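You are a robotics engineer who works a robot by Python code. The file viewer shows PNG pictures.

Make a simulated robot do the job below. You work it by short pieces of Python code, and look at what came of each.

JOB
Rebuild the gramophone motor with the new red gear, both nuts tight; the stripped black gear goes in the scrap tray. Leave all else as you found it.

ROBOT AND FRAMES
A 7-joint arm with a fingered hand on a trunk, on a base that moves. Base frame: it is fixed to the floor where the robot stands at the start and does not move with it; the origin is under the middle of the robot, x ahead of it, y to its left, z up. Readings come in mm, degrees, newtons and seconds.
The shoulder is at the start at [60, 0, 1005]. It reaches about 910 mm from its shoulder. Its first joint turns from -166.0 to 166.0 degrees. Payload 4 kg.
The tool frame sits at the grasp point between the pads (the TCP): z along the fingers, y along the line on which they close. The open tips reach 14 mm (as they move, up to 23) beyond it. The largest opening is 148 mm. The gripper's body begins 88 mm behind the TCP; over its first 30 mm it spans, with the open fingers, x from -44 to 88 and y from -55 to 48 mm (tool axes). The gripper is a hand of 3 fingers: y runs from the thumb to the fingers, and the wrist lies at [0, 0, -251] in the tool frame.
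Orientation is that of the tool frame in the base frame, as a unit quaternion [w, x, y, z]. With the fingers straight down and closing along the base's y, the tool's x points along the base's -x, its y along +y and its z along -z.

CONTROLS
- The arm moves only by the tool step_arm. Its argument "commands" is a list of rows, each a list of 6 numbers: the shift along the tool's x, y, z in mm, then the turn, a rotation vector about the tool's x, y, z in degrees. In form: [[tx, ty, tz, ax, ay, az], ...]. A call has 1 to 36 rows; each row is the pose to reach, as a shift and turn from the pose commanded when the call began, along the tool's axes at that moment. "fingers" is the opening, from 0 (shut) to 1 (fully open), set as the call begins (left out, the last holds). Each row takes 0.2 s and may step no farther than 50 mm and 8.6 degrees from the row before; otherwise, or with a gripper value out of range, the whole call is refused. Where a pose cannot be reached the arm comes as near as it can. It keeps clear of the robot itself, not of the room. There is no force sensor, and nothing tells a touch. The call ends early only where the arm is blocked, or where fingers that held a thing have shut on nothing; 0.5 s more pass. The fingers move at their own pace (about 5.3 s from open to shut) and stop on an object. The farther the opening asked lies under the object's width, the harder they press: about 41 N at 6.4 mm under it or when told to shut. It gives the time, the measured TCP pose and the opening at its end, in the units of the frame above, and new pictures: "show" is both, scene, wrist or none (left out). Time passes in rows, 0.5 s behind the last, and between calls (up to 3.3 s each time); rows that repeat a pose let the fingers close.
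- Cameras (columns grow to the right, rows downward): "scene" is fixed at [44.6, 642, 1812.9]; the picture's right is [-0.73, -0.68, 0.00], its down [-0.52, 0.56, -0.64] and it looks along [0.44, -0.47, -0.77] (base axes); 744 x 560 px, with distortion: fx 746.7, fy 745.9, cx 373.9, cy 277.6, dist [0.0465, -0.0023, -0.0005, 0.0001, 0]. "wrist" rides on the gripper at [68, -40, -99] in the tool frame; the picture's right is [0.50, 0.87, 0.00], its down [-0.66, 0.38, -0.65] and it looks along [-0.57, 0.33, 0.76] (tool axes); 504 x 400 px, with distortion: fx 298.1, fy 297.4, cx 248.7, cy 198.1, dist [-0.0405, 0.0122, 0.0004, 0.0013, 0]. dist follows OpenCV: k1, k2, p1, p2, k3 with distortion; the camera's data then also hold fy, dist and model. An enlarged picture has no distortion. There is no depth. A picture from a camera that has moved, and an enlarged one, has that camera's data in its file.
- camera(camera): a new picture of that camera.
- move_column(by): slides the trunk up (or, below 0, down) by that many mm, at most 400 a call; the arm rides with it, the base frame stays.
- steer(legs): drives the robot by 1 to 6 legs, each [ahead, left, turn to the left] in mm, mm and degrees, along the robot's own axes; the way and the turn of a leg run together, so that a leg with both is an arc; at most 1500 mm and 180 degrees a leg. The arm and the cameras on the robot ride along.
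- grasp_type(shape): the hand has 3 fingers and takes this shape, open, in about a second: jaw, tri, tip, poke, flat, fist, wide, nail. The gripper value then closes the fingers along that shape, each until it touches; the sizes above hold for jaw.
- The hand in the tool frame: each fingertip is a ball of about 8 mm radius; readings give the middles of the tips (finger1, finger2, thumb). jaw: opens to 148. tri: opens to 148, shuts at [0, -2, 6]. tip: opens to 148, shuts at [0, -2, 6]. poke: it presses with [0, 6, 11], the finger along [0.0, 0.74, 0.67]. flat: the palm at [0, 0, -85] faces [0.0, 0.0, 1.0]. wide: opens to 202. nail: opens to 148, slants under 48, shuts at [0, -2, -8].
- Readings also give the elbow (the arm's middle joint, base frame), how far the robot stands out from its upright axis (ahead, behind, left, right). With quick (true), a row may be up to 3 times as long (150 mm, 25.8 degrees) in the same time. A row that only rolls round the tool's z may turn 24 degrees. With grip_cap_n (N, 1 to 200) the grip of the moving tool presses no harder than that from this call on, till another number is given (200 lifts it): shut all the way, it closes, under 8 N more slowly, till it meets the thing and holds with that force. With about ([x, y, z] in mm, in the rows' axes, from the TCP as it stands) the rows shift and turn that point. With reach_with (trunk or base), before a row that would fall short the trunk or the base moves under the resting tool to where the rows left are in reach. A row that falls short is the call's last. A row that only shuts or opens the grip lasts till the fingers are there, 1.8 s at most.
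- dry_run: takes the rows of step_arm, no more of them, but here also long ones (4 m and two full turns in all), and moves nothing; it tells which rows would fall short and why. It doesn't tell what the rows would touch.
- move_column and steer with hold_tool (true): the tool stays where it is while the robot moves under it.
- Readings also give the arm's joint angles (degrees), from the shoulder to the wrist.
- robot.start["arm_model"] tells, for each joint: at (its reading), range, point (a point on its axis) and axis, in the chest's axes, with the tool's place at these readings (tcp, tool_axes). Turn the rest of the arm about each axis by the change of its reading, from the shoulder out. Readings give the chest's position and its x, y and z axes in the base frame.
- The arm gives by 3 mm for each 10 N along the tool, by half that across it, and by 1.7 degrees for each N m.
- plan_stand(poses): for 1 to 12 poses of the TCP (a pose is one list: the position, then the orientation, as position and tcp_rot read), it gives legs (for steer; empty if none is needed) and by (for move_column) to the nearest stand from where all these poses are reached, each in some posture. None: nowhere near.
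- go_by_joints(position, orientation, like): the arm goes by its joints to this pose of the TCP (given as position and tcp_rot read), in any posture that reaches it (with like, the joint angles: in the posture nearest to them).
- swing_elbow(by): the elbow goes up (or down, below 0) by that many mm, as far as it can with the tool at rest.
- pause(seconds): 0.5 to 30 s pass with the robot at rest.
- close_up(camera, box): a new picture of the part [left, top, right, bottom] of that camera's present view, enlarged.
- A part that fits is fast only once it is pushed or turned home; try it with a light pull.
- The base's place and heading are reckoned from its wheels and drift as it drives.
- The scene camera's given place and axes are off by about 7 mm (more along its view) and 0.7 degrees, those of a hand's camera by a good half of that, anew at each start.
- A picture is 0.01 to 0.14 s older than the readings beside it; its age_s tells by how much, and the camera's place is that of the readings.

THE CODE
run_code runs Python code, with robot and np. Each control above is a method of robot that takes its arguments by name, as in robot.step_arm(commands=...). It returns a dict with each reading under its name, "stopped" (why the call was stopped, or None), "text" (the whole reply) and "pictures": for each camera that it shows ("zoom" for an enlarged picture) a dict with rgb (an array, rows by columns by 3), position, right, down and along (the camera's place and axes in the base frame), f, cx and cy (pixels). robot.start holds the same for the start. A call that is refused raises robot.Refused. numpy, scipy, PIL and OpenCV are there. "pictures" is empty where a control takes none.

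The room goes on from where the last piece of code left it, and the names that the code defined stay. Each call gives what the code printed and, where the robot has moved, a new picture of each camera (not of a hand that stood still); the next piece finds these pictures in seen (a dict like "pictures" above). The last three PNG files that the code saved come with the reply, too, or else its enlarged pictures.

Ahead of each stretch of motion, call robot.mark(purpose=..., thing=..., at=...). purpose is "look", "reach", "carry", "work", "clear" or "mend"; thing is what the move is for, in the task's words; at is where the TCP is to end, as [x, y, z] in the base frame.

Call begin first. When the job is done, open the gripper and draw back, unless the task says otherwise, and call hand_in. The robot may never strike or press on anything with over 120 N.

Request:
begin()

```text
The code runs in /workdir/runs/start0.
clock: 0.0
position: [356.9, 170.6, 966.6]
tcp_rot: [0.0, 0.0, 1.0, -0.001]
finger_gap: 148.2
shape: jaw
fingertips: [[71.5, 39.7, 5.9], [-71.0, 40.8, 6.6], [0.2, -82.0, 5.3]]
joint angles: [-26.3, 0.8, 3.8, 117.7, -0.1, 61.5, -59.9]
elbow: [97.1, 20.0, 1339.6]
trunk travel left (down, up): [-440.0, 150.0]
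robot x, y, heading: [-3.0, -0.1, -0.1]
stands out: [439.0, 285.0, 327.0, 261.0]
chest position: [-0.4, -0.3, 1004.4]
chest axes: [[1.0, 0.0, 0.0], [0.0, 1.0, -0.0001], [0.0, 0.0001, 1.0]]
at 0 s; pictures: scene, wrist
```

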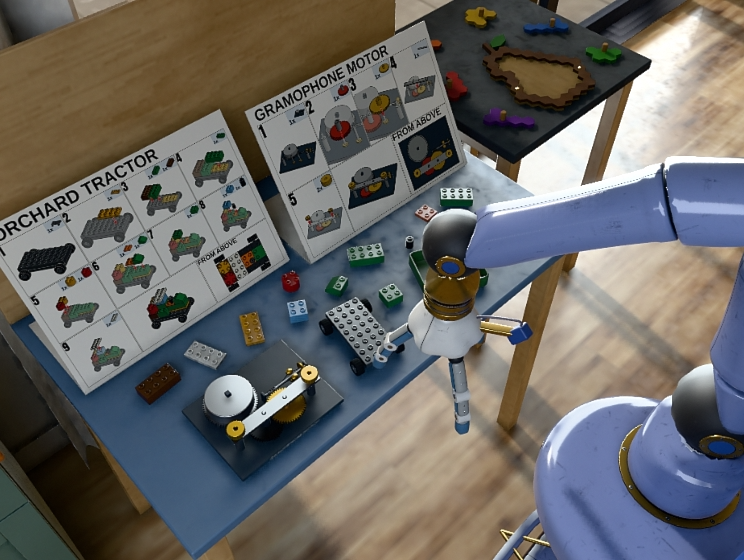

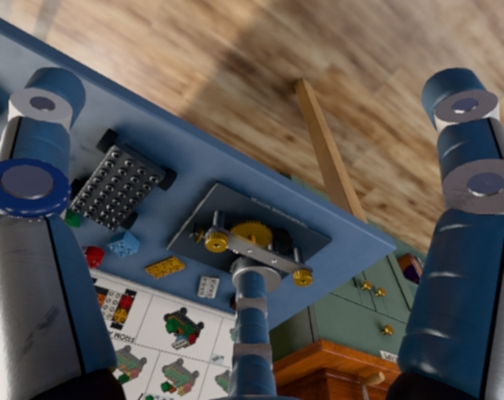

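```python
from PIL import Image
import cv2, json
print({k:v for k,v in robot.start.items() if k not in('pictures','text')})
def zoom(cam,box,name):
    r=robot.close_up(camera=cam,box=box)
    p=r['pictures']['zoom']
    Image.fromarray(p['rgb']).save(name+'.png')
    return p
z1=zoom('scene',[240,10,480,270],'a')
z2=zoom('scene',[175,330,355,485],'b')
z3=zoom('scene',[260,170,520,380],'c')
print({k:(v if k!='rgb' else v.shape) for k,v in z1.items()})
```

```text
{'stopped': None, 'clock': 0.0, 'position': [356.9, 170.6, 966.6], 'tcp_rot': [0.0, 0.0, 1.0, -0.001], 'finger_gap': 148.2, 'shape': 'jaw', 'fingertips': [[71.5, 39.7, 5.9], [-71.0, 40.8, 6.6], [0.2, -82.0, 5.3]], 'joint angles': [-26.3, 0.8, 3.8, 117.7, -0.1, 61.5, -59.9], 'elbow': [97.1, 20.0, 1339.6], 'trunk travel left (down, up)': [-440.0, 150.0], 'robot x, y, heading': [-3.0, -0.1, -0.1], 'stands out': [439.0, 285.0, 327.0, 261.0], 'chest position': [-0.4, -0.3, 1004.4], 'chest axes': [[1.0, 0.0, 0.0], [0.0, 1.0, -0.0001], [0.0, 0.0001, 1.0]], 'arm_model': {'at': [-26.27, 0.82, 3.79, 117.72, -0.05, 61.46, -59.92], 'range': [[-164.0, 164.0], [-84.0, 118.0], [-147.0, 147.0], [2.0, 147.0], [-164.0, 164.0], [-115.0, 115.0], [-172.0, 172.0]], 'point': [[60.0, -0.1, -161.7], [60.0, -0.1, 0.2], [61.3, 0.5, 101.2], [95.9, 20.3, 336.2], [189.7, 74.6, 318.9], [356.8, 171.4, 213.8], [356.8, 171.5, 143.8]], 'axis': [[0.0, 0.0001, -1.0], [-0.4426, 0.8967, 0.0001], [0.0129, 0.0062, 0.9999], [-0.5009, 0.8655, 0.001], [0.7601, 0.4405, -0.4777], [-0.5013, 0.8653, 0.0002], [0.0, 0.0002, -1.0]], 'slides': [False, False, False, False, False, False, False], 'tcp': [356.8, 171.5, -36.9], 'tool_axes': [[-1.0, -0.0001, 0.0], [-0.0001, 1.0, 0.0002], [0.0, 0.0002, -1.0]]}}
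{'position': array([  44.6,  642. , 1812.9]), 'right': array([-0.7298, -0.6836,  0.    ]), 'down': array([-0.5236,  0.5589, -0.643 ]), 'along': array([ 0.4396, -0.4693, -0.7659]), 'f': 1629.5, 'cx': 402.1, 'cy': 580.8, 'age_s': 0.081, 'rgb': (564, 744, 3)}
at 0 s; pictures: a.png, b.png, c.png
```

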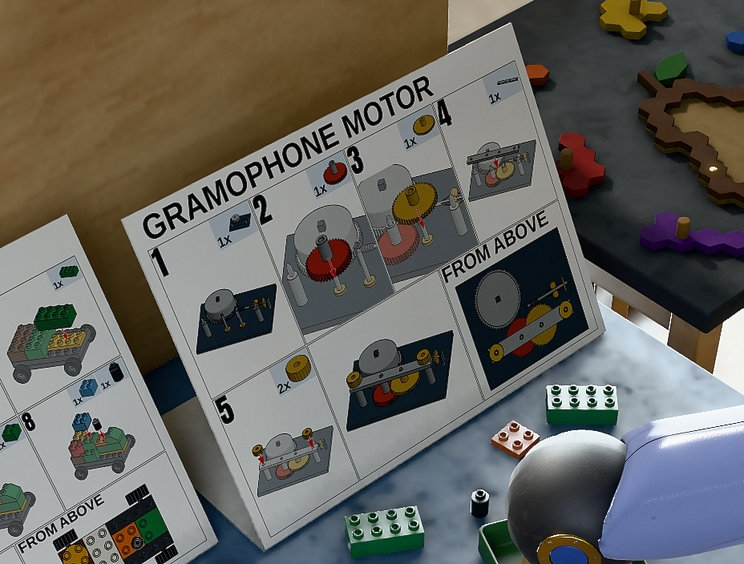

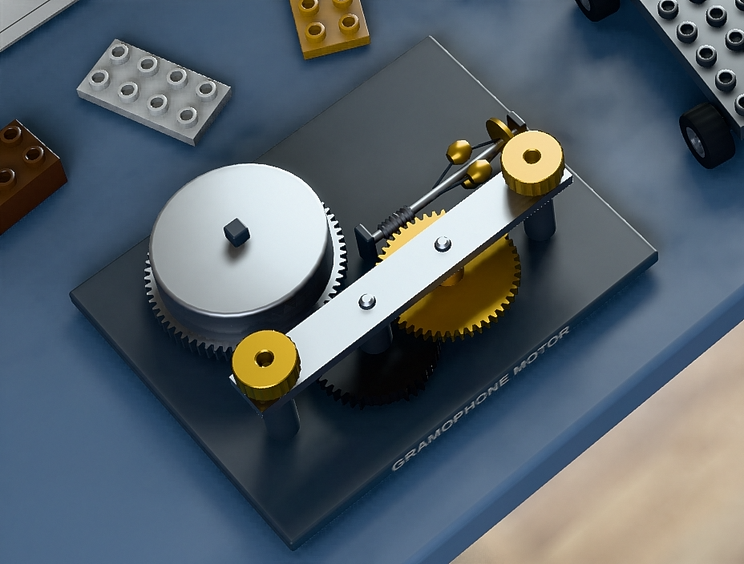

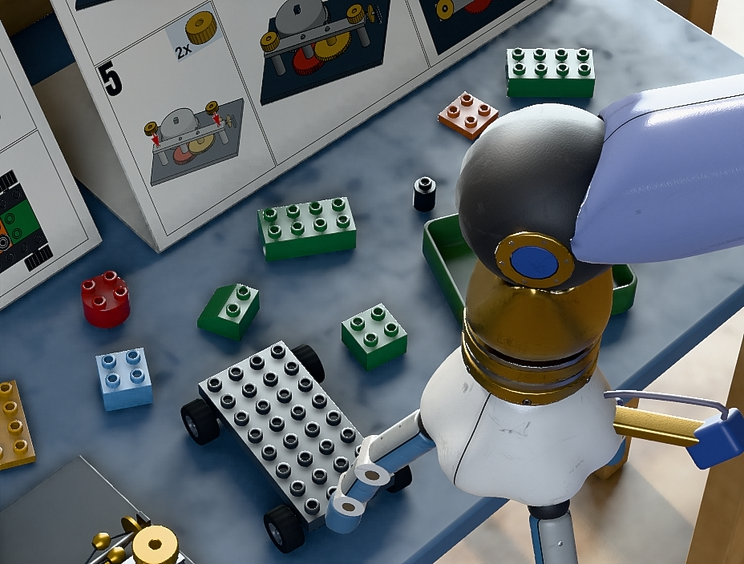

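```python
z1=zoom('scene',[295,65,415,165],'a')
z2=zoom('scene',[335,115,465,215],'b')
z3=zoom('scene',[270,120,390,250],'c')
```

```text
at 0 s; pictures: a.png, b.png, c.png
```

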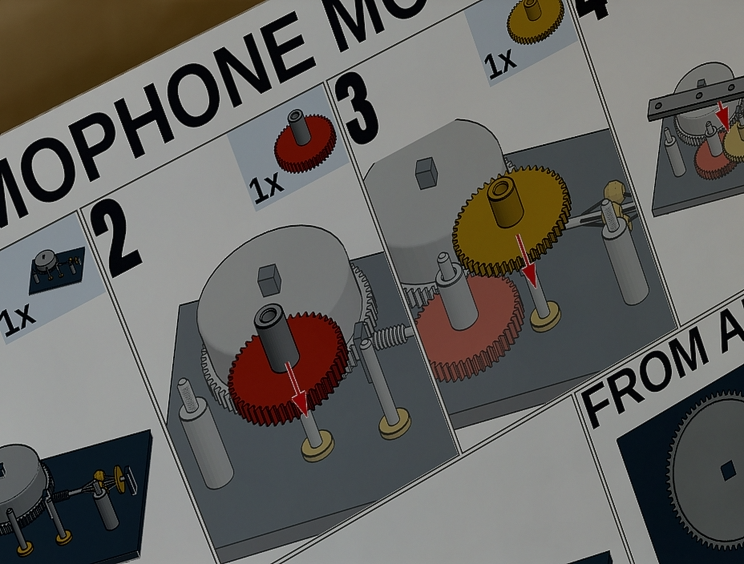

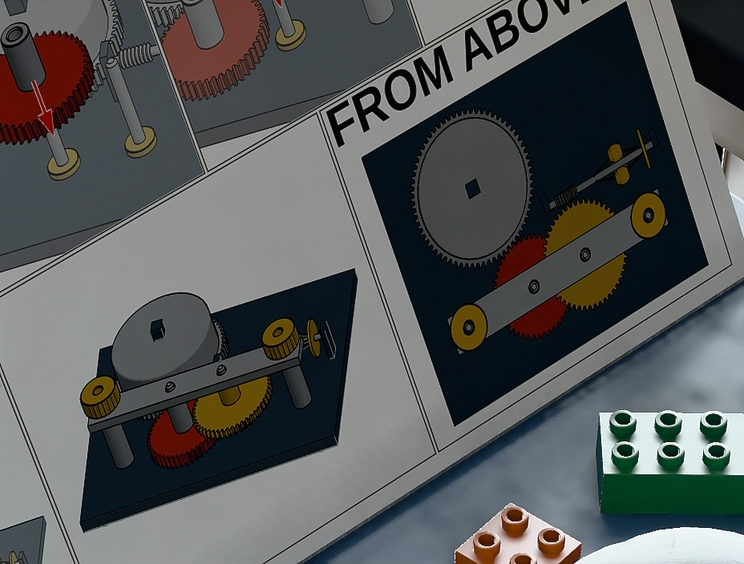

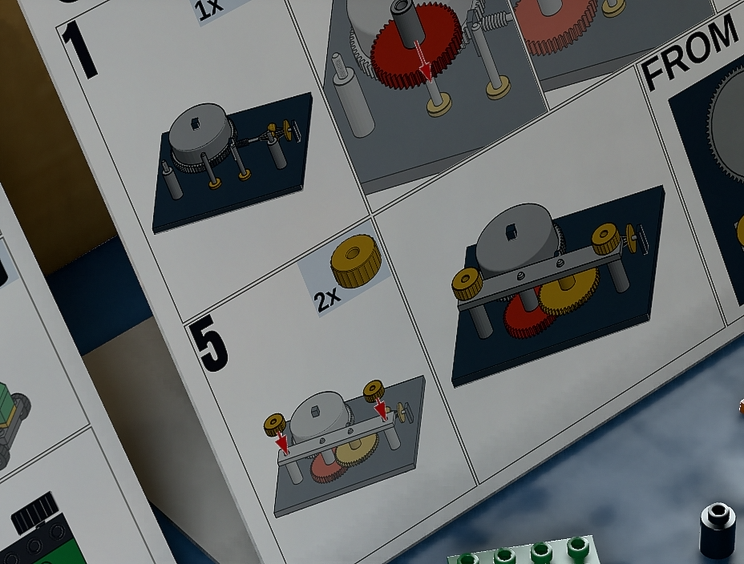

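```python
w1=zoom('wrist',[160,170,340,310],'a')
z2=zoom('scene',[215,355,330,450],'b')
z3=zoom('scene',[380,35,450,115],'c')
print({k:(v if k!='rgb' else v.shape) for k,v in w1.items()})
print({k:(v if k!='rgb' else v.shape) for k,v in robot.start['pictures']['wrist'].items()})
```

```text
{'position': array([ 287.9,  133.2, 1065.7]), 'right': array([-5.000e-01,  8.661e-01, -6.000e-04]), 'down': array([0.6553, 0.3788, 0.6534]), 'along': array([ 0.5662,  0.3264, -0.7569]), 'f': 827.5, 'cx': 248.7, 'cy': 79.9, 'age_s': 0.019, 'rgb': (396, 504, 3)}
{'position': array([ 287.9,  133.2, 1065.7]), 'right': array([-5.000e-01,  8.661e-01, -6.000e-04]), 'down': array([0.6553, 0.3788, 0.6534]), 'along': array([ 0.5662,  0.3264, -0.7569]), 'f': 298.1, 'cx': 248.7, 'cy': 198.1, 'fy': 297.4, 'dist': array([-0.0405,  0.0122,  0.0004,  0.0013,  0.    ]), 'model': 'radial', 'age_s': 0.019, 'rgb': (400, 504, 3)}
at 0 s; pictures: a.png, b.png, c.png
```

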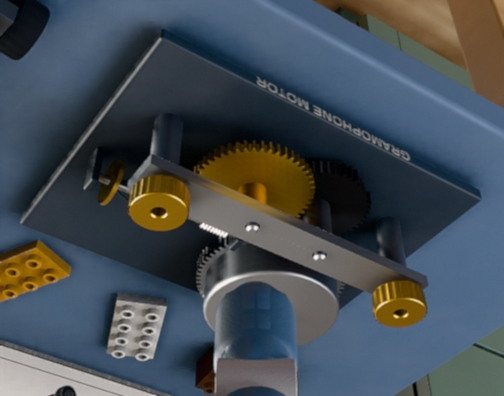

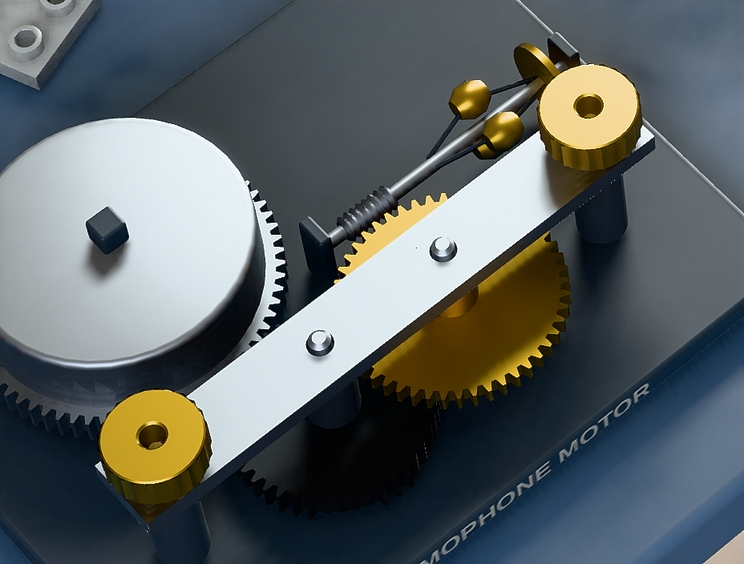

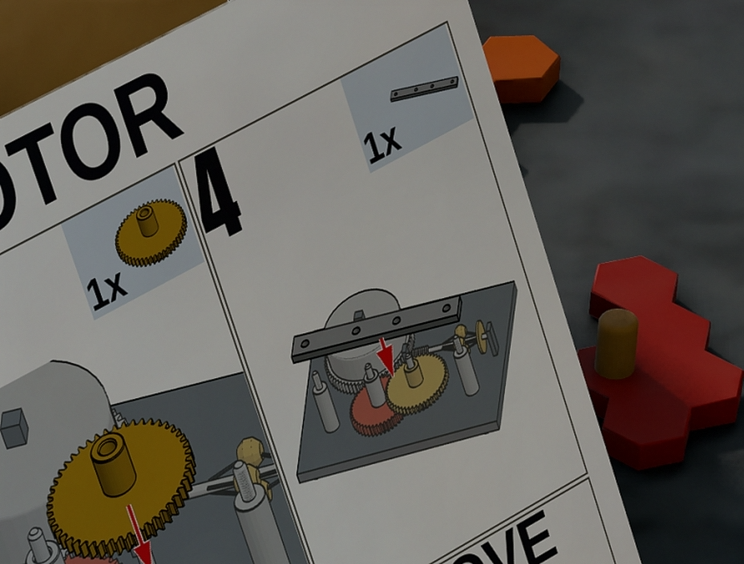

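```python
from scipy.spatial.transform import Rotation as Rot
from scipy.optimize import least_squares
np.set_printoptions(precision=2,suppress=True,linewidth=160)
def ray(p,uv):
    u,v=uv
    fy=p.get('fy',p['f'])
    if 'dist' in p:
        K=np.array([[p['f'],0,p['cx']],[0,fy,p['cy']],[0,0,1.]])
        x,y=cv2.undistortPoints(np.array([[[u,v]]],float),K,np.array(p['dist'],float))[0,0]
    else:
        x=(u-p['cx'])/p['f'];y=(v-p['cy'])/fy
    d=np.array(p['along'])+x*np.array(p['right'])+y*np.array(p['down'])
    return np.array(p['position'],float),d/np.linalg.norm(d)
def proj(p,X):
    X=np.atleast_2d(np.array(X,float))-p['position']
    z=X@p['along'];x=X@p['right']/z;y=X@p['down']/z
    if 'dist' in p:
        k1,k2,p1,p2,k3=p['dist'];r2=x*x+y*y
        s=1+k1*r2+k2*r2*r2+k3*r2**3
        x,y=x*s+2*p1*x*y+p2*(r2+2*x*x),y*s+p1*(r2+2*y*y)+2*p2*x*y
    return np.squeeze(np.c_[p['cx']+p['f']*x,p['cy']+p.get('fy',p['f'])*y])
def tri(*obs):
    A=np.zeros((3,3));b=np.zeros(3);R=[]
    for p,uv in obs:
        o,d=ray(p,uv);M=np.eye(3)-np.outer(d,d);A+=M;b+=M@o;R.append((o,M))
    X=np.linalg.solve(A,b)
    return X,[round(float(np.linalg.norm(M@(X-o))),2) for o,M in R]
def onz(p,uv,z):
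    o,d=ray(p,uv);return o+d*(z-o[2])/d[2]
S0=zoom('scene',[175,330,355,485],'b'); W0=w1; S1=z2
pairs={'nutR':((532,157),(157.5,212.5)),'nutL':((263,359),(401,313)),'pinR':((443,243),(252,227)),'pinL':((367,301),(320,256)),
'cornFR':((657,251),(163,32)),'cornFL':((293,543),(481,196)),'cornBR':((431,36),(21,221))}
for k,(a,b) in pairs.items(): print(k,*tri((S0,a),(W0,b)))
```

```text
nutR [557.58 243.59 820.35] [2.77, 2.77]
nutL [566.69 386.3  820.65] [2.18, 2.18]
pinR [560.77 294.29 806.18] [2.18, 2.18]
pinL [563.12 335.26 806.47] [2.1, 2.1]
cornFR [511.32 216.44 758.35] [0.8, 0.8]
cornFL [523.1  417.95 761.15] [1.48, 1.48]
cornBR [670.69 206.19 760.82] [1.93, 1.93]
at 0 s; pictures: b.png
```

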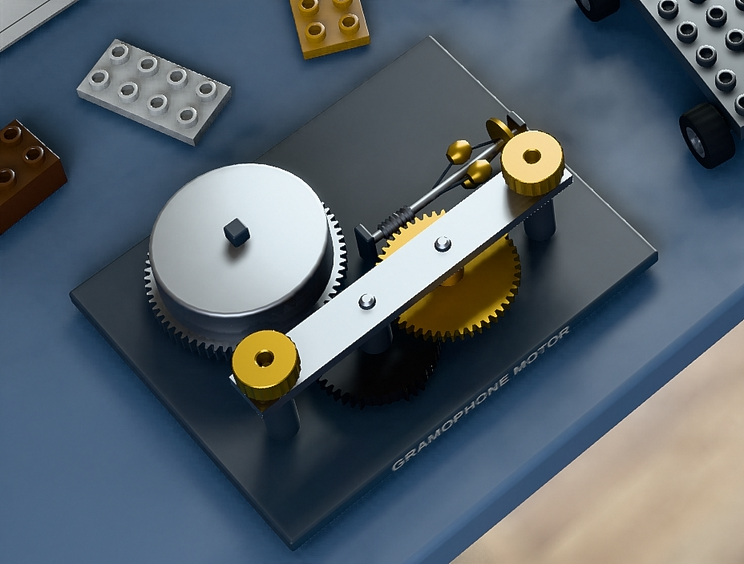

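```python
SC=robot.start['pictures']['scene']; WC=robot.start['pictures']['wrist']
for k,uv in {'tblFL':(195,558),'tblF':(400,385),'tblFR':(560,255),'tblBR':(470,155),'trayBL':(409,253),'trayFR':(489,272),'chassis':(355,328),'wheelFL':(357,367),'wheelBL':(326,326),'blue':(297,313),'yellow':(251,330),'white':(205,355),'brown':(158,385),'sheetL':(86,393),'sheetR':(287,261),'sheet2L':(310,263),'sheet2R':(466,163),'green1':(391,296)}.items():
    print(k,onz(SC,uv,750))
print(tri((SC,(195,558)),(WC,(397,243))))
z=zoom('scene',[395,215,515,345],'a')
z=zoom('scene',[470,380,744,560],'b')
print(robot.start['text'])
```

```text
tblFL [486.16 537.86 750.  ]
tblF [464.09 130.91 750.  ]
tblFR [ 434.82 -292.09  750.  ]
tblBR [ 739.42 -402.03  750.  ]
trayBL [647.72 -99.98 750.  ]
trayFR [ 507.08 -166.24  750.  ]
chassis [599.72  97.98 750.  ]
wheelFL [540.64 154.16 750.  ]
wheelBL [640.05 129.77 750.  ]
blue [698.41 144.96 750.  ]
yellow [729.79 225.6  750.  ]
white [746.89 313.56 750.  ]
brown [756.32 403.67 750.  ]
sheetL [829.38 492.22 750.  ]
sheetR [802.77  73.19 750.  ]
sheet2L [767.4   46.93 750.  ]
sheet2R [ 729.57 -376.02  750.  ]
green1 [602.01   1.39 750.  ]
(array([491.31, 536.74, 741.02]), [1.32, 1.32])
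clock: 0.0
position: [356.9, 170.6, 966.6]
tcp_rot: [0.0, 0.0, 1.0, -0.001]
finger_gap: 148.2
shape: jaw
fingertips: [[71.5, 39.7, 5.9], [-71.0, 40.8, 6.6], [0.2, -82.0, 5.3]]
joint angles: [-26.3, 0.8, 3.8, 117.7, -0.1, 61.5, -59.9]
elbow: [97.1, 20.0, 1339.6]
trunk travel left (down, up): [-440.0, 150.0]
robot x, y, heading: [-3.0, -0.1, -0.1]
stands out: [439.0, 285.0, 327.0, 261.0]
chest position: [-0.4, -0.3, 1004.4]
chest axes: [[1.0, 0.0, 0.0], [0.0, 1.0, -0.0001], [0.0, 0.0001, 1.0]]
at 0 s; pictures: a.png, b.png
```

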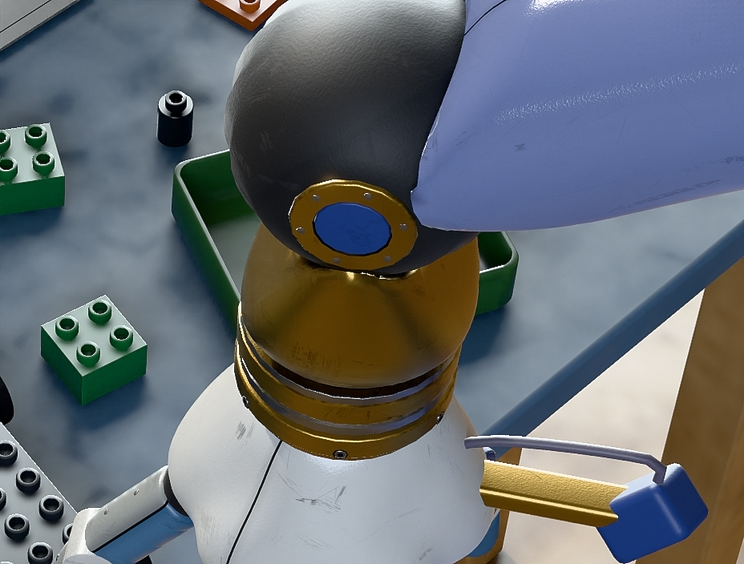

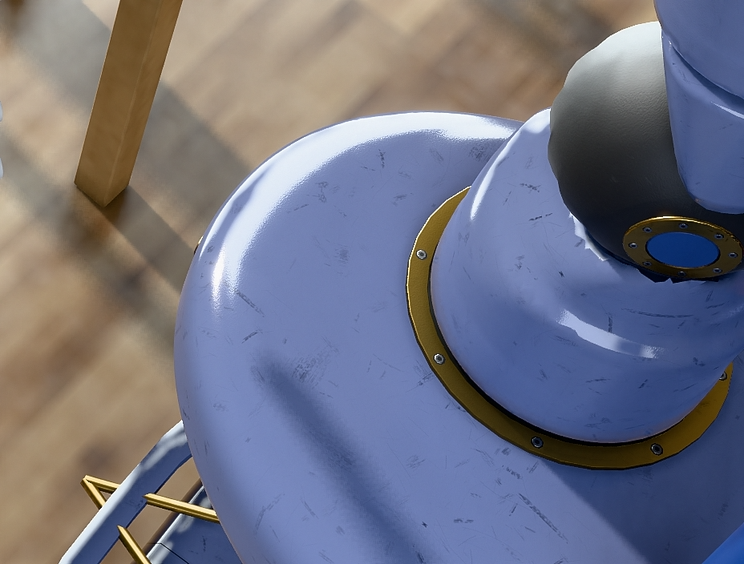

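```python
R0=Rot.from_quat([0,1,0,0])
def Ryaw(y): return Rot.from_euler('z',y,degrees=True)*R0
def q_of(R):
    x,y,z,w=R.as_quat();return [float(w),float(x),float(y),float(z)]
def R_of(q): return Rot.from_quat([q[1],q[2],q[3],q[0]])
poses=[[567,386,820],[557,243,820],[540,480,755],[650,480,755],[570,-110,770],[570,-110,900],[600,480,900]]
r=robot.plan_stand(poses=[p+q_of(Ryaw(0)) for p in poses]);print(r['text'])
AM=robot.start['arm_model']
pts=np.array(AM['point']);print(np.linalg.norm(pts[3]-pts[1]),np.linalg.norm(pts[5]-pts[3]))
for k,(a,b) in {'drumkey':((235,228),None)}.items(): print(onz(S0,a,808))
print(onz(S0,(238,240),800),onz(S0,(150,245),800),onz(S0,(327,235),800))
print(np.linalg.norm(onz(S0,(232,359),820)-onz(S0,(296,359),820)))
```

```text
legs: [[225.0, 150.0, 0.0]]
by: 0.0
338.52765027394736 325.39480635068526
[627.83 351.88 808.  ]
[626.92 352.52 800.  ] [652.49 379.84 800.  ] [600.97 324.82 800.  ]
26.034304460975363
at 0 s; pictures: scene, wrist
```

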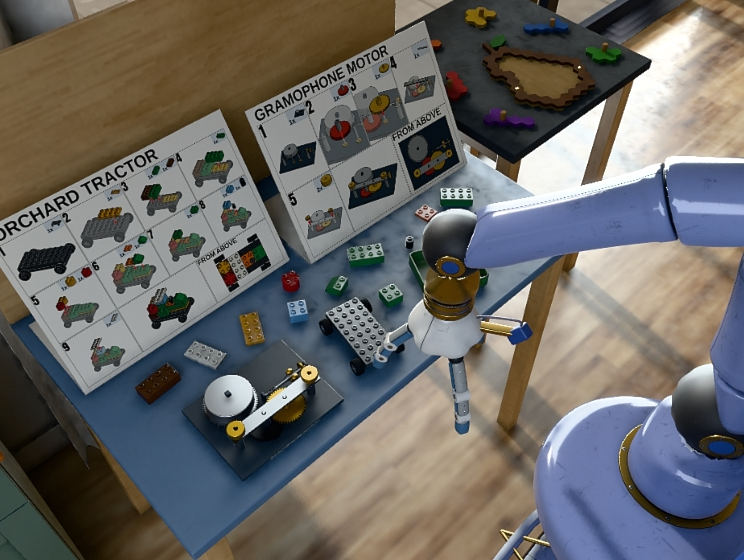

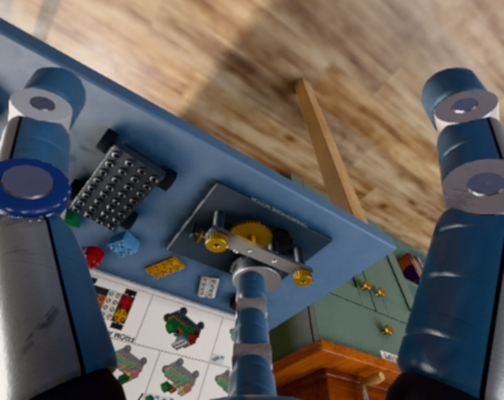

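```python
print(onz(SC,(537,462),750),onz(SC,(560,420),750),onz(SC,(560,420),800))
robot.mark(purpose='reach',thing='left nut of the gramophone motor',at=[497,331,967])
r=robot.steer(legs=[[140,160,0]]);print(r['text'])
LOG=[r]
```

```text
[219.54  89.52 750.  ] [234.84   4.53 750.  ] [225.89  34.52 800.  ]
clock: 1.7
position: [497.9, 330.7, 967.1]
tcp_rot: [0.0, -0.001, 1.0, -0.001]
finger_gap: 148.2
shape: jaw
fingertips: [[71.5, 39.7, 5.9], [-71.0, 40.8, 6.6], [0.2, -82.0, 5.3]]
joint angles: [-26.3, 0.8, 3.8, 117.7, -0.1, 61.5, -59.9]
elbow: [236.0, 179.6, 1340.9]
trunk travel left (down, up): [-440.0, 150.0]
robot x, y, heading: [140.3, 157.6, 0.2]
stands out: [439.0, 342.0, 326.0, 304.0]
chest position: [140.4, 158.9, 1003.8]
chest axes: [[1.0, 0.0015, 0.0001], [-0.0015, 1.0, 0.0001], [-0.0001, -0.0001, 1.0]]
at 2 s; pictures: scene, wrist
```

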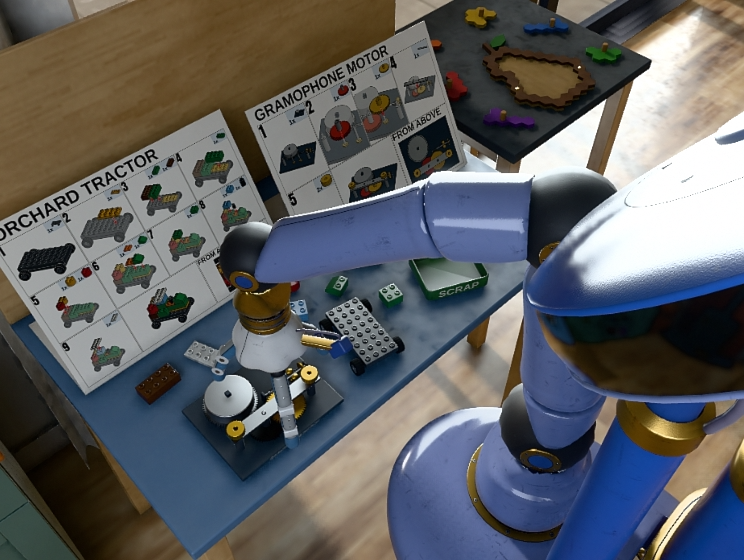

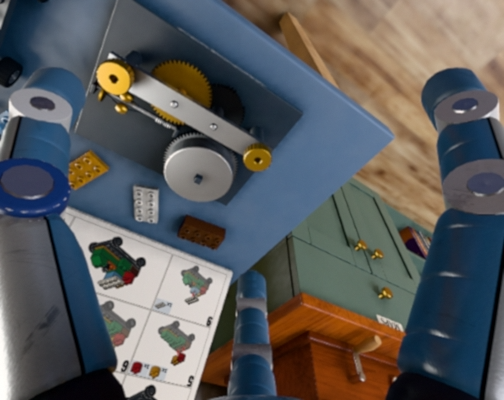

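```python
z=zoom('scene',[390,200,560,330],'a')
W1=zoom('wrist',[80,30,290,200],'b')
W1full=seen['wrist']
print({k:(v if k!='rgb' else v.shape) for k,v in W1.items()})
Image.fromarray(SC['rgb'][140:300,400:600]).resize((1000,800),Image.BICUBIC).save('c.png')
```

```text
{'position': array([ 428.2,  292. , 1065.4]), 'right': array([-0.5 ,  0.87, -0.  ]), 'down': array([0.66, 0.38, 0.65]), 'along': array([ 0.56,  0.33, -0.76]), 'f': 675.4, 'cx': 400.7, 'cy': 391.2, 'age_s': 0.029, 'rgb': (396, 504, 3)}
at 2 s; pictures: a.png, b.png, c.png
```

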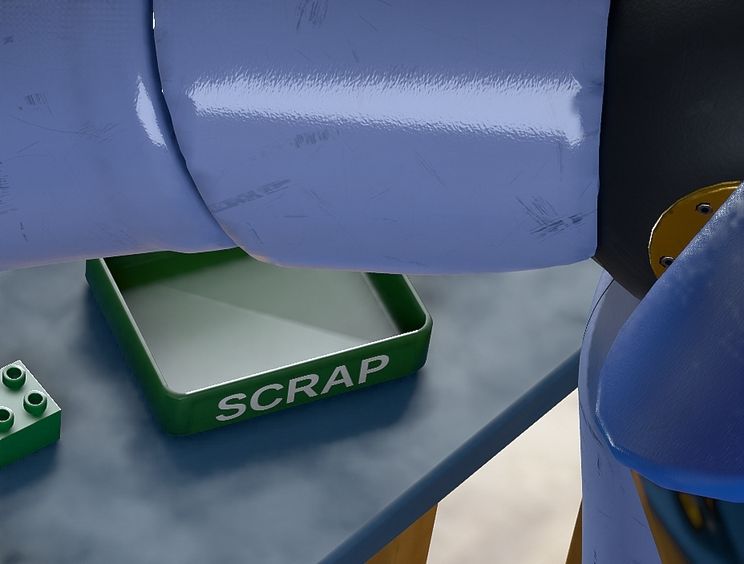

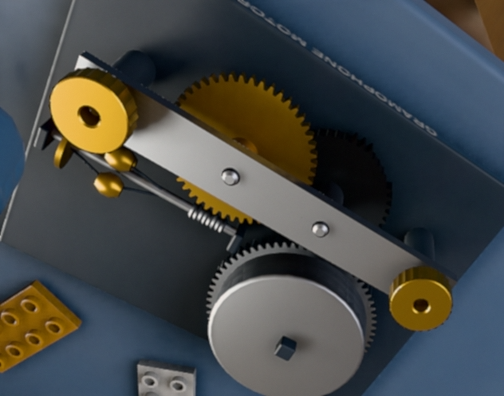

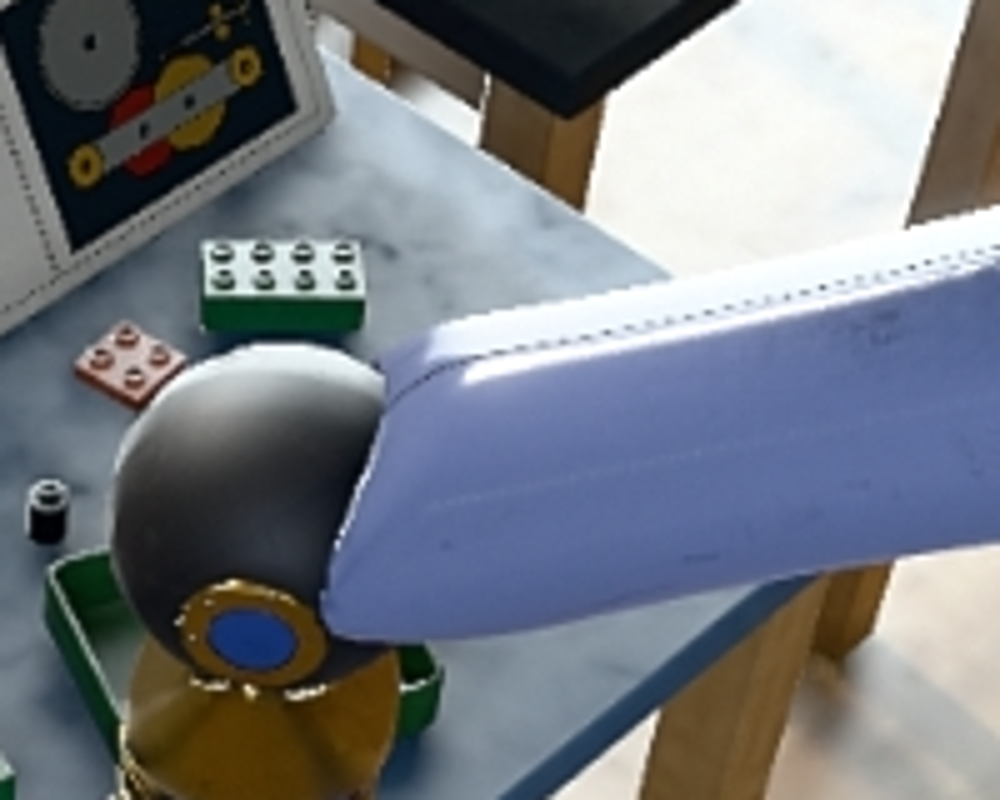

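```python
np.set_printoptions(precision=3,suppress=True,linewidth=160)
def camR(p): return np.c_[p['right'],p['down'],p['along']]
for rr,p in ((robot.start,WC),(r,W1)):
    R=R_of(rr['tcp_rot']);print(rr['position'],rr['tcp_rot'],R.inv().apply(p['position']-np.array(rr['position'])));print(R.inv().as_matrix()@camR(p))
pairs1={'nutR':(89.5,116),'nutL':(421,306),'pinR':(230.5,177),'pinL':(320.5,229.5)}
for k,b in pairs1.items(): print(k,*tri((W1,b),(W0,pairs[k][1])),*tri((W1,b),(S0,pairs[k][0])))
d=robot.dry_run(commands=[[0,0,10,0,0,0]]);print(d)
```

```text
[356.9, 170.6, 966.6] [0.0, 0.0, 1.0, -0.001] [ 69.    -37.598 -99.025]
[[ 0.5   -0.655 -0.566]
 [ 0.866  0.377  0.328]
 [-0.001 -0.654  0.756]]
[497.9, 330.7, 967.1] [0.0, -0.001, 1.0, -0.001] [ 69.777 -38.757 -98.223]
[[ 0.498 -0.657 -0.566]
 [ 0.867  0.377  0.326]
 [-0.001 -0.653  0.757]]
nutR [550.422 239.072 829.419] [0.54, 0.54] [578.477 227.159 774.301] [0.09, 0.09]
nutL [559.194 377.201 829.75 ] [0.0, 0.0] [570.371 384.518 809.473] [0.09, 0.09]
pinR [553.586 288.496 815.342] [0.26, 0.26] [569.13  288.256 784.673] [0.38, 0.38]
pinL [555.82  328.012 815.798] [0.05, 0.05] [568.797 331.669 790.765] [0.2, 0.2]
{'stopped': None, 'text': 'every row is in reach\nfingertips at the last pose, as now bent (base frame): [[426.0, 373.0, 951.0], [568.0, 373.0, 951.0], [498.0, 250.0, 952.0]]', 'every row is in reach': '', 'fingertips at the last pose, as now bent (base frame)': [[426.0, 373.0, 951.0], [568.0, 373.0, 951.0], [498.0, 250.0, 952.0]], 'pictures': {}}
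at 2 s; pictures: scene, wrist
```

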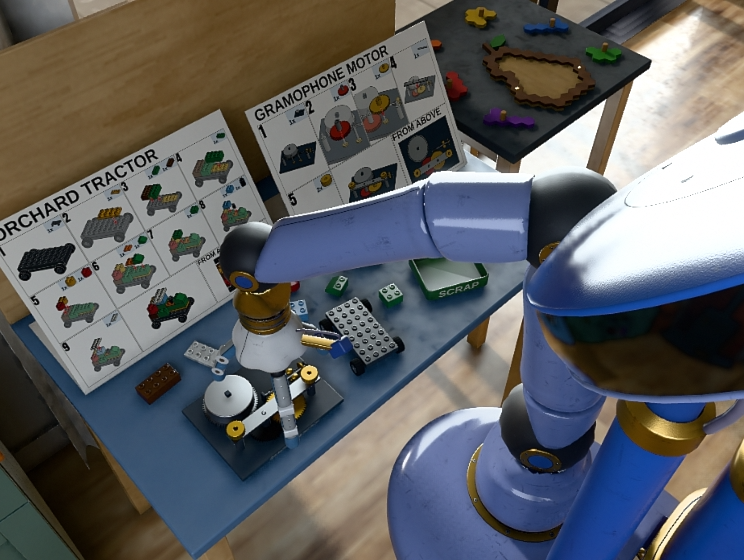

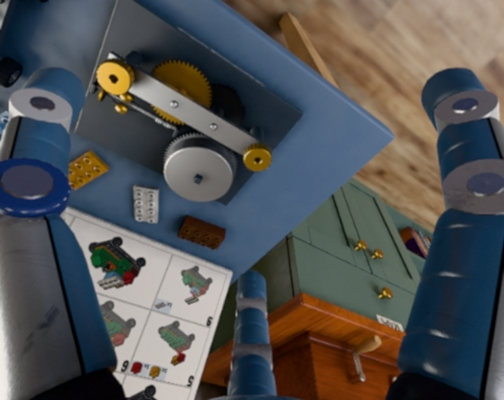

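```python
CMD={'p':np.array([497.2,331.0,966.6]),'yaw':0.0}
HIST=[]
def yaw_of(R):
    M=(R*R0.inv()).as_matrix();return np.degrees(np.arctan2(M[1,0]-M[0,1],M[0,0]+M[1,1]))
def wrap(a): return (a+180)%360-180
def send(wps,show=None,quiet=False,**kw):
    """wps: list of (x,y,z,yaw) absolute"""
    Rc=Ryaw(CMD['yaw']);rows=[]
    for w in wps:
        t=Rc.inv().apply(np.array(w[:3],float)-CMD['p'])
        rows.append([float(t[0]),float(t[1]),float(t[2]),0.,0.,float(-(w[3]-CMD['yaw']))])
    if show: kw['show']=show
    r=robot.step_arm(commands=rows,**kw)
    CMD['p']=np.array(wps[-1][:3],float);CMD['yaw']=float(wps[-1][3])
    r['cmd']=(CMD['p'].copy(),CMD['yaw']);HIST.append(r)
    global LAST;LAST=r
    if not quiet: rep(r)
    if r['stopped']: print('STOPPED',r['text'])
    return r
def rep(r):
    R=R_of(r['tcp_rot']);e=(R*Ryaw(CMD['yaw']).inv()).as_rotvec(degrees=True)
    print('t',r['clock'],'cmd',CMD['p'],round(CMD['yaw'],1),'err',np.round(np.array(r['position'])-CMD['p'],1),'rot',np.round(e,2),'gap',r['finger_gap'],'tips',r['fingertips'],'q',r['joint angles'],'chest z',r['chest position'][2])
def path(pts,v=40,w=20,nmin=2):
    """smooth timing along polyline of (x,y,z,yaw), starting at CMD"""
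    P=np.array([list(CMD['p'])+[CMD['yaw']]]+[list(p) for p in pts],float)
    d=np.diff(P,axis=0);L=np.maximum(np.linalg.norm(d[:,:3],axis=1)/v,np.abs(d[:,3])/w);S=np.r_[0,np.cumsum(L)]
    T=S[-1];n=max(nmin,int(np.ceil(T+1.5)))
    wt=np.minimum(1,np.minimum(np.arange(1,n+1),np.arange(n,0,-1))/2.4)
    s=np.cumsum(wt)/wt.sum()*T
    return [tuple(np.interp(x,S,P[:,k]) for k in range(4)) for x in s]
VIEWS={}
def shot(name,box=None,save=None):
    if box is None: p=robot.camera(camera='wrist')['pictures']['wrist']
    else: p=robot.close_up(camera='wrist',box=[int(round(b)) for b in box])['pictures']['zoom']
    p=dict(p);p['cmd']=(CMD['p'].copy(),CMD['yaw']);p['read']=(np.array(LAST['position']),LAST['tcp_rot']);p['q']=LAST['joint angles'];p['tips']=LAST['fingertips']
    VIEWS[name]=p
    if save: Image.fromarray(p['rgb']).resize((1008,p['rgb'].shape[0]*2),Image.BICUBIC).save(save+'.png')
    return p
def shot_at(name,X,half=42,save=None):
    f=robot.camera(camera='wrist')['pictures']['wrist']
    u,v=proj(f,X);hh=half*400/504
    u=np.clip(u,half,504-half);v=np.clip(v,hh,400-hh)
    return shot(name,[u-half,v-hh,u+half,v+hh],save)
LAST=LOG[0]
FEAT={'nutR':[550.4,239.1,829.4],'nutL':[559.2,377.2,829.7],'pinR':[553.6,288.5,815.3],'pinL':[555.8,328,815.8]}
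shot('v1')
for k in FEAT: shot_at('v1_'+k,FEAT[k])
robot.mark(purpose='reach',thing='left nut',at=[561,380,868])
try:
    r=send(path([(540,365,915,-110)]),fingers=0.36)
except robot.Refused as e: print('refused',e)
```

```text
refused row 2 steps farther than a row can; nothing moved
at 2 s; pictures: scene, wrist, 026_zoom.png, 028_zoom.png, 030_zoom.png
```

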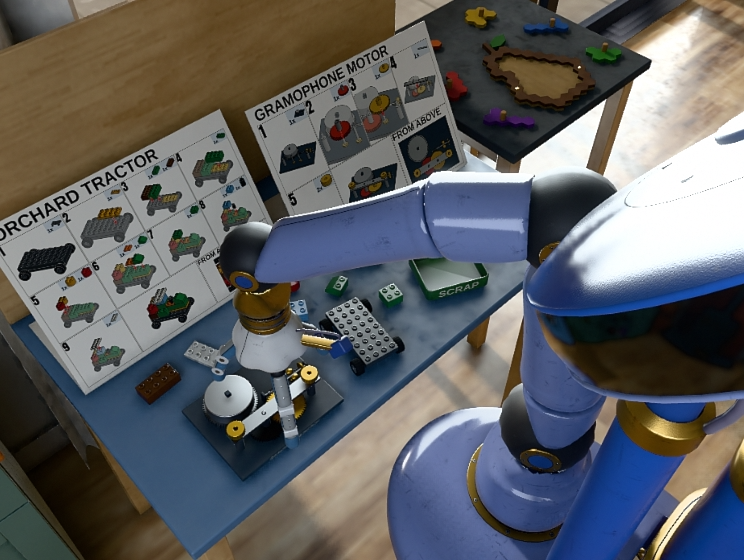

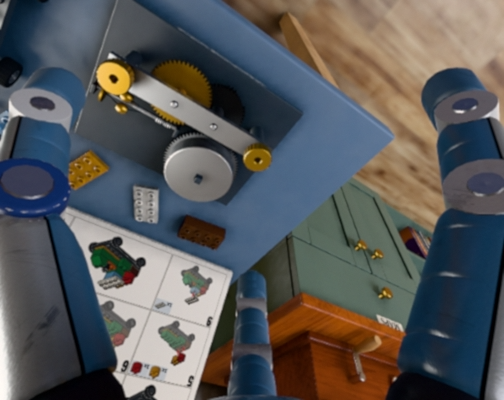

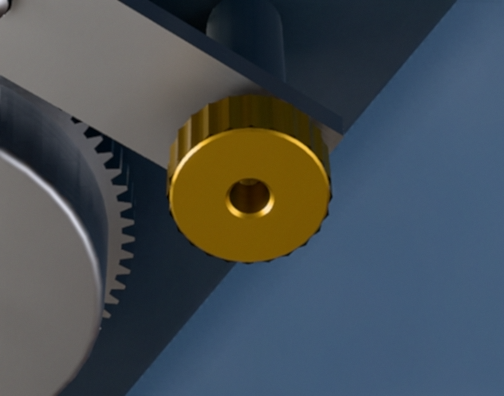

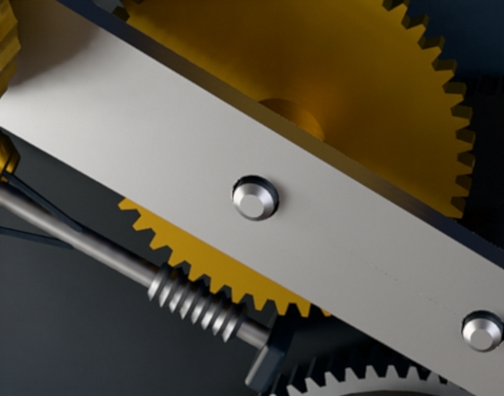

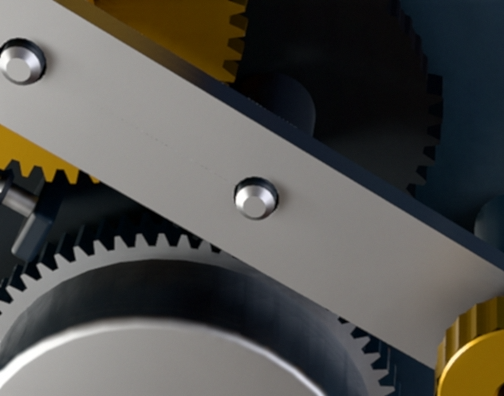

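```python
r=send(path([(540,365,915,-110)],w=8.3),fingers=0.36)
def montage(names,save,cols=2,marks=None):
    ims=[VIEWS[n]['rgb'].copy() for n in names]
    h,w=max(i.shape[0] for i in ims),504
    rows=(len(ims)+cols-1)//cols
    M=np.zeros((rows*400,cols*504,3),np.uint8)
    for i,im in enumerate(ims):
        if marks and names[i] in marks:
            for uv in np.atleast_2d(marks[names[i]]):
                cv2.drawMarker(im,(int(round(uv[0])),int(round(uv[1]))),(0,255,0),cv2.MARKER_CROSS,9,1)
        cv2.putText(im,names[i],(5,15),cv2.FONT_HERSHEY_SIMPLEX,0.5,(255,0,255),1)
        M[(i//cols)*400:(i//cols)*400+im.shape[0],(i%cols)*504:(i%cols)*504+im.shape[1]]=im
    Image.fromarray(M).save(save+'.png')
shot('v2',save='a')
for k in FEAT: shot_at('v2_'+k,FEAT[k])
montage(['v2_'+k for k in FEAT],'b');montage(['v1_'+k for k in FEAT],'c')
```

```text
t 5.1 cmd [540. 365. 915.] -110.0 err [-0.2  1.3  1.8] rot [ 0.09  0.07 -0.2 ] gap 52.2 tips [[30.0, 17.0, 6.2], [-30.0, 17.2, 6.6], [0.2, -34.2, 6.1]] q [-33.2, 13.2, -2.3, 112.1, 0.8, 54.8, 50.7] chest z 1003.8
at 5 s; pictures: scene, wrist, a.png, b.png, c.png
```

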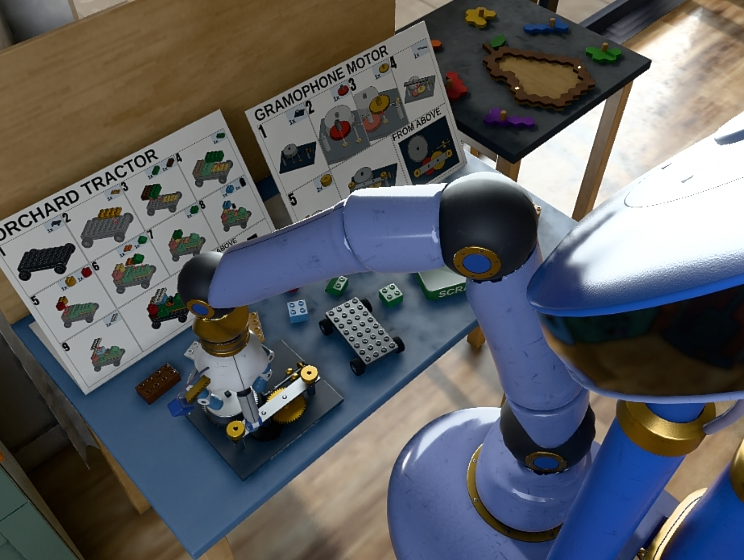

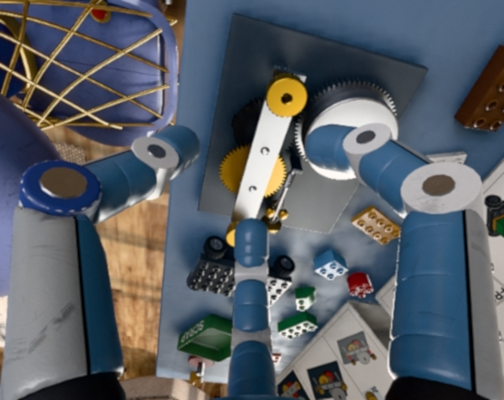

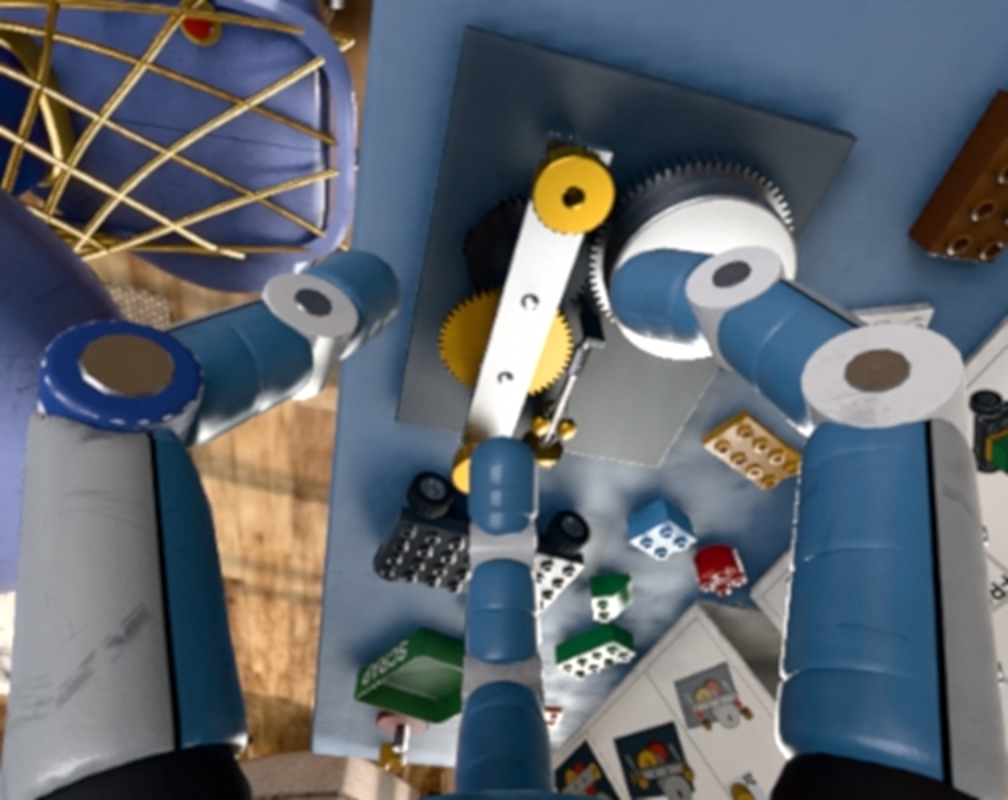

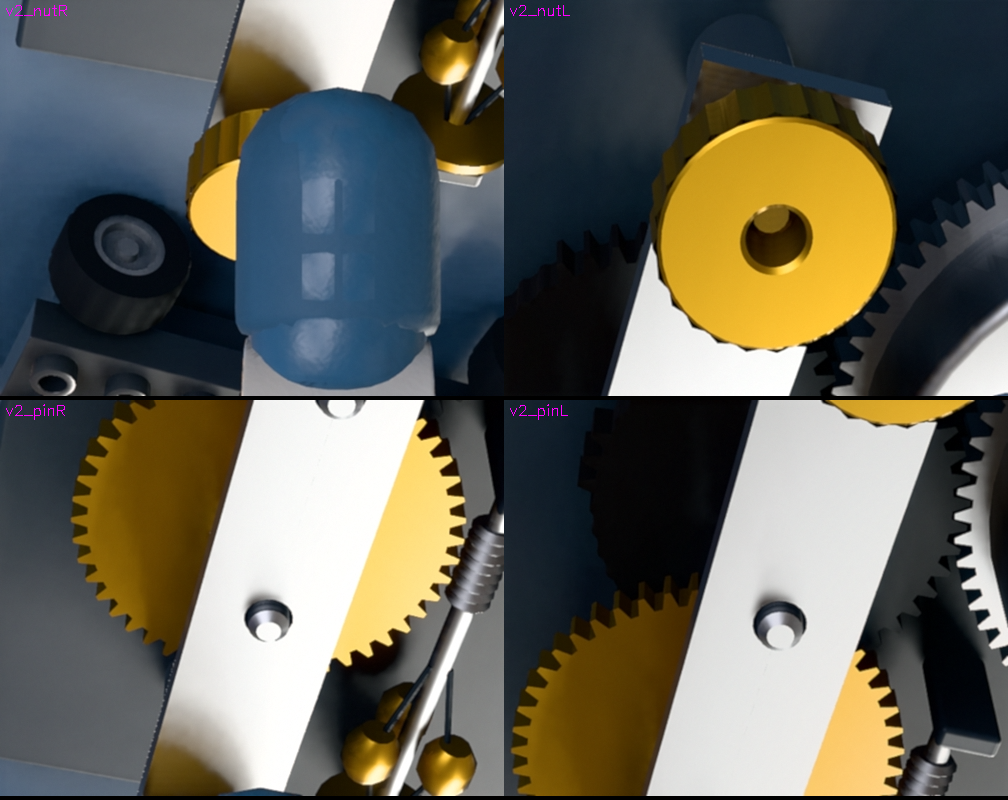

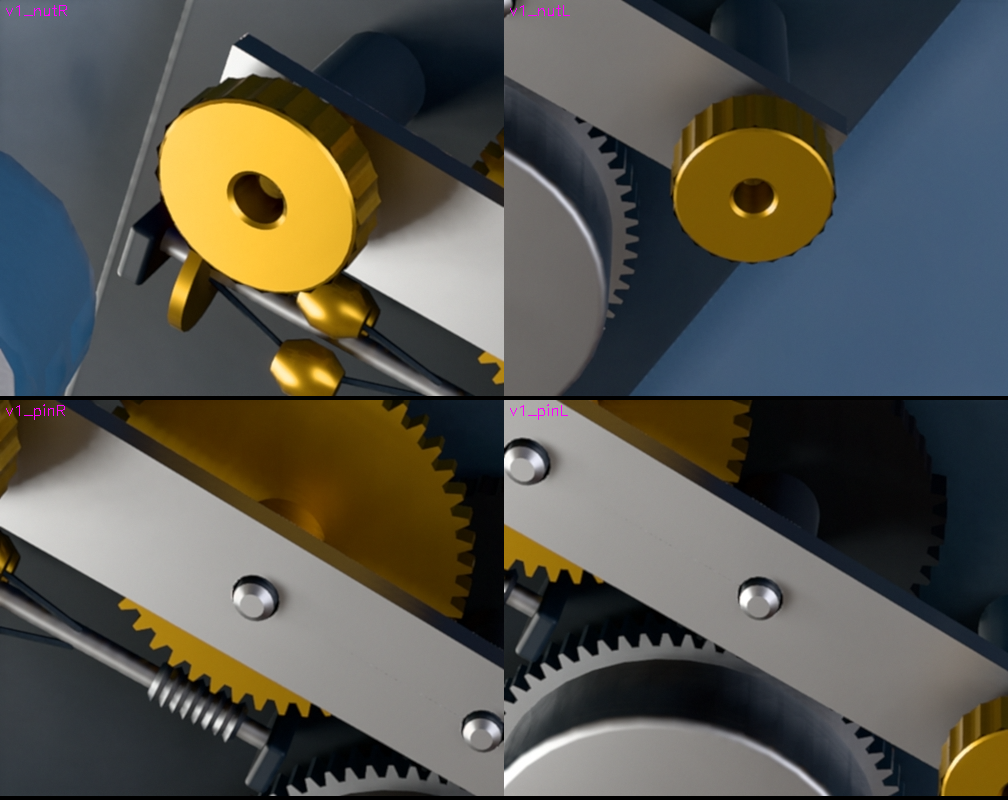

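```python
shot('v2_red',[160,320,244,387],'a')
OBS={ 'v1_nutR':{'nutR':(256.5,199)},'v1_nutL':{'nutL':(250,197.5)},'v1_pinR':{'pinR':(253,203.5)},'v1_pinL':{'pinL':(255.5,204)},
'v2_nutL':{'nutL':(272,238.5)},'v2_pinR':{'pinR':(268,231)},'v2_pinL':{'pinL':(276.5,235.5)}}
for k in ['nutL','pinR','pinL']:
    print(k,*tri((VIEWS['v1_'+k],OBS['v1_'+k][k]),(VIEWS['v2_'+k],OBS['v2_'+k][k])))
shot('v2_cFL',[192,0,276,67]);shot('v2_cBL',[385,35,469,102]);shot('v2_cFR',[160,178,244,245]);shot('v2_cBR',[288,200,372,267])
montage(['v2_cFL','v2_cBL','v2_cFR','v2_cBR'],'b')
print(onz(VIEWS['v2'],(200,362),765))
```

```text
nutL [560.017 375.573 832.144] [2.28, 2.28]
pinR [554.488 287.851 819.462] [2.32, 2.32]
pinL [556.951 326.901 819.753] [2.45, 2.45]
[ 537.825 -246.697  765.   ]
at 5 s; pictures: a.png, b.png
```

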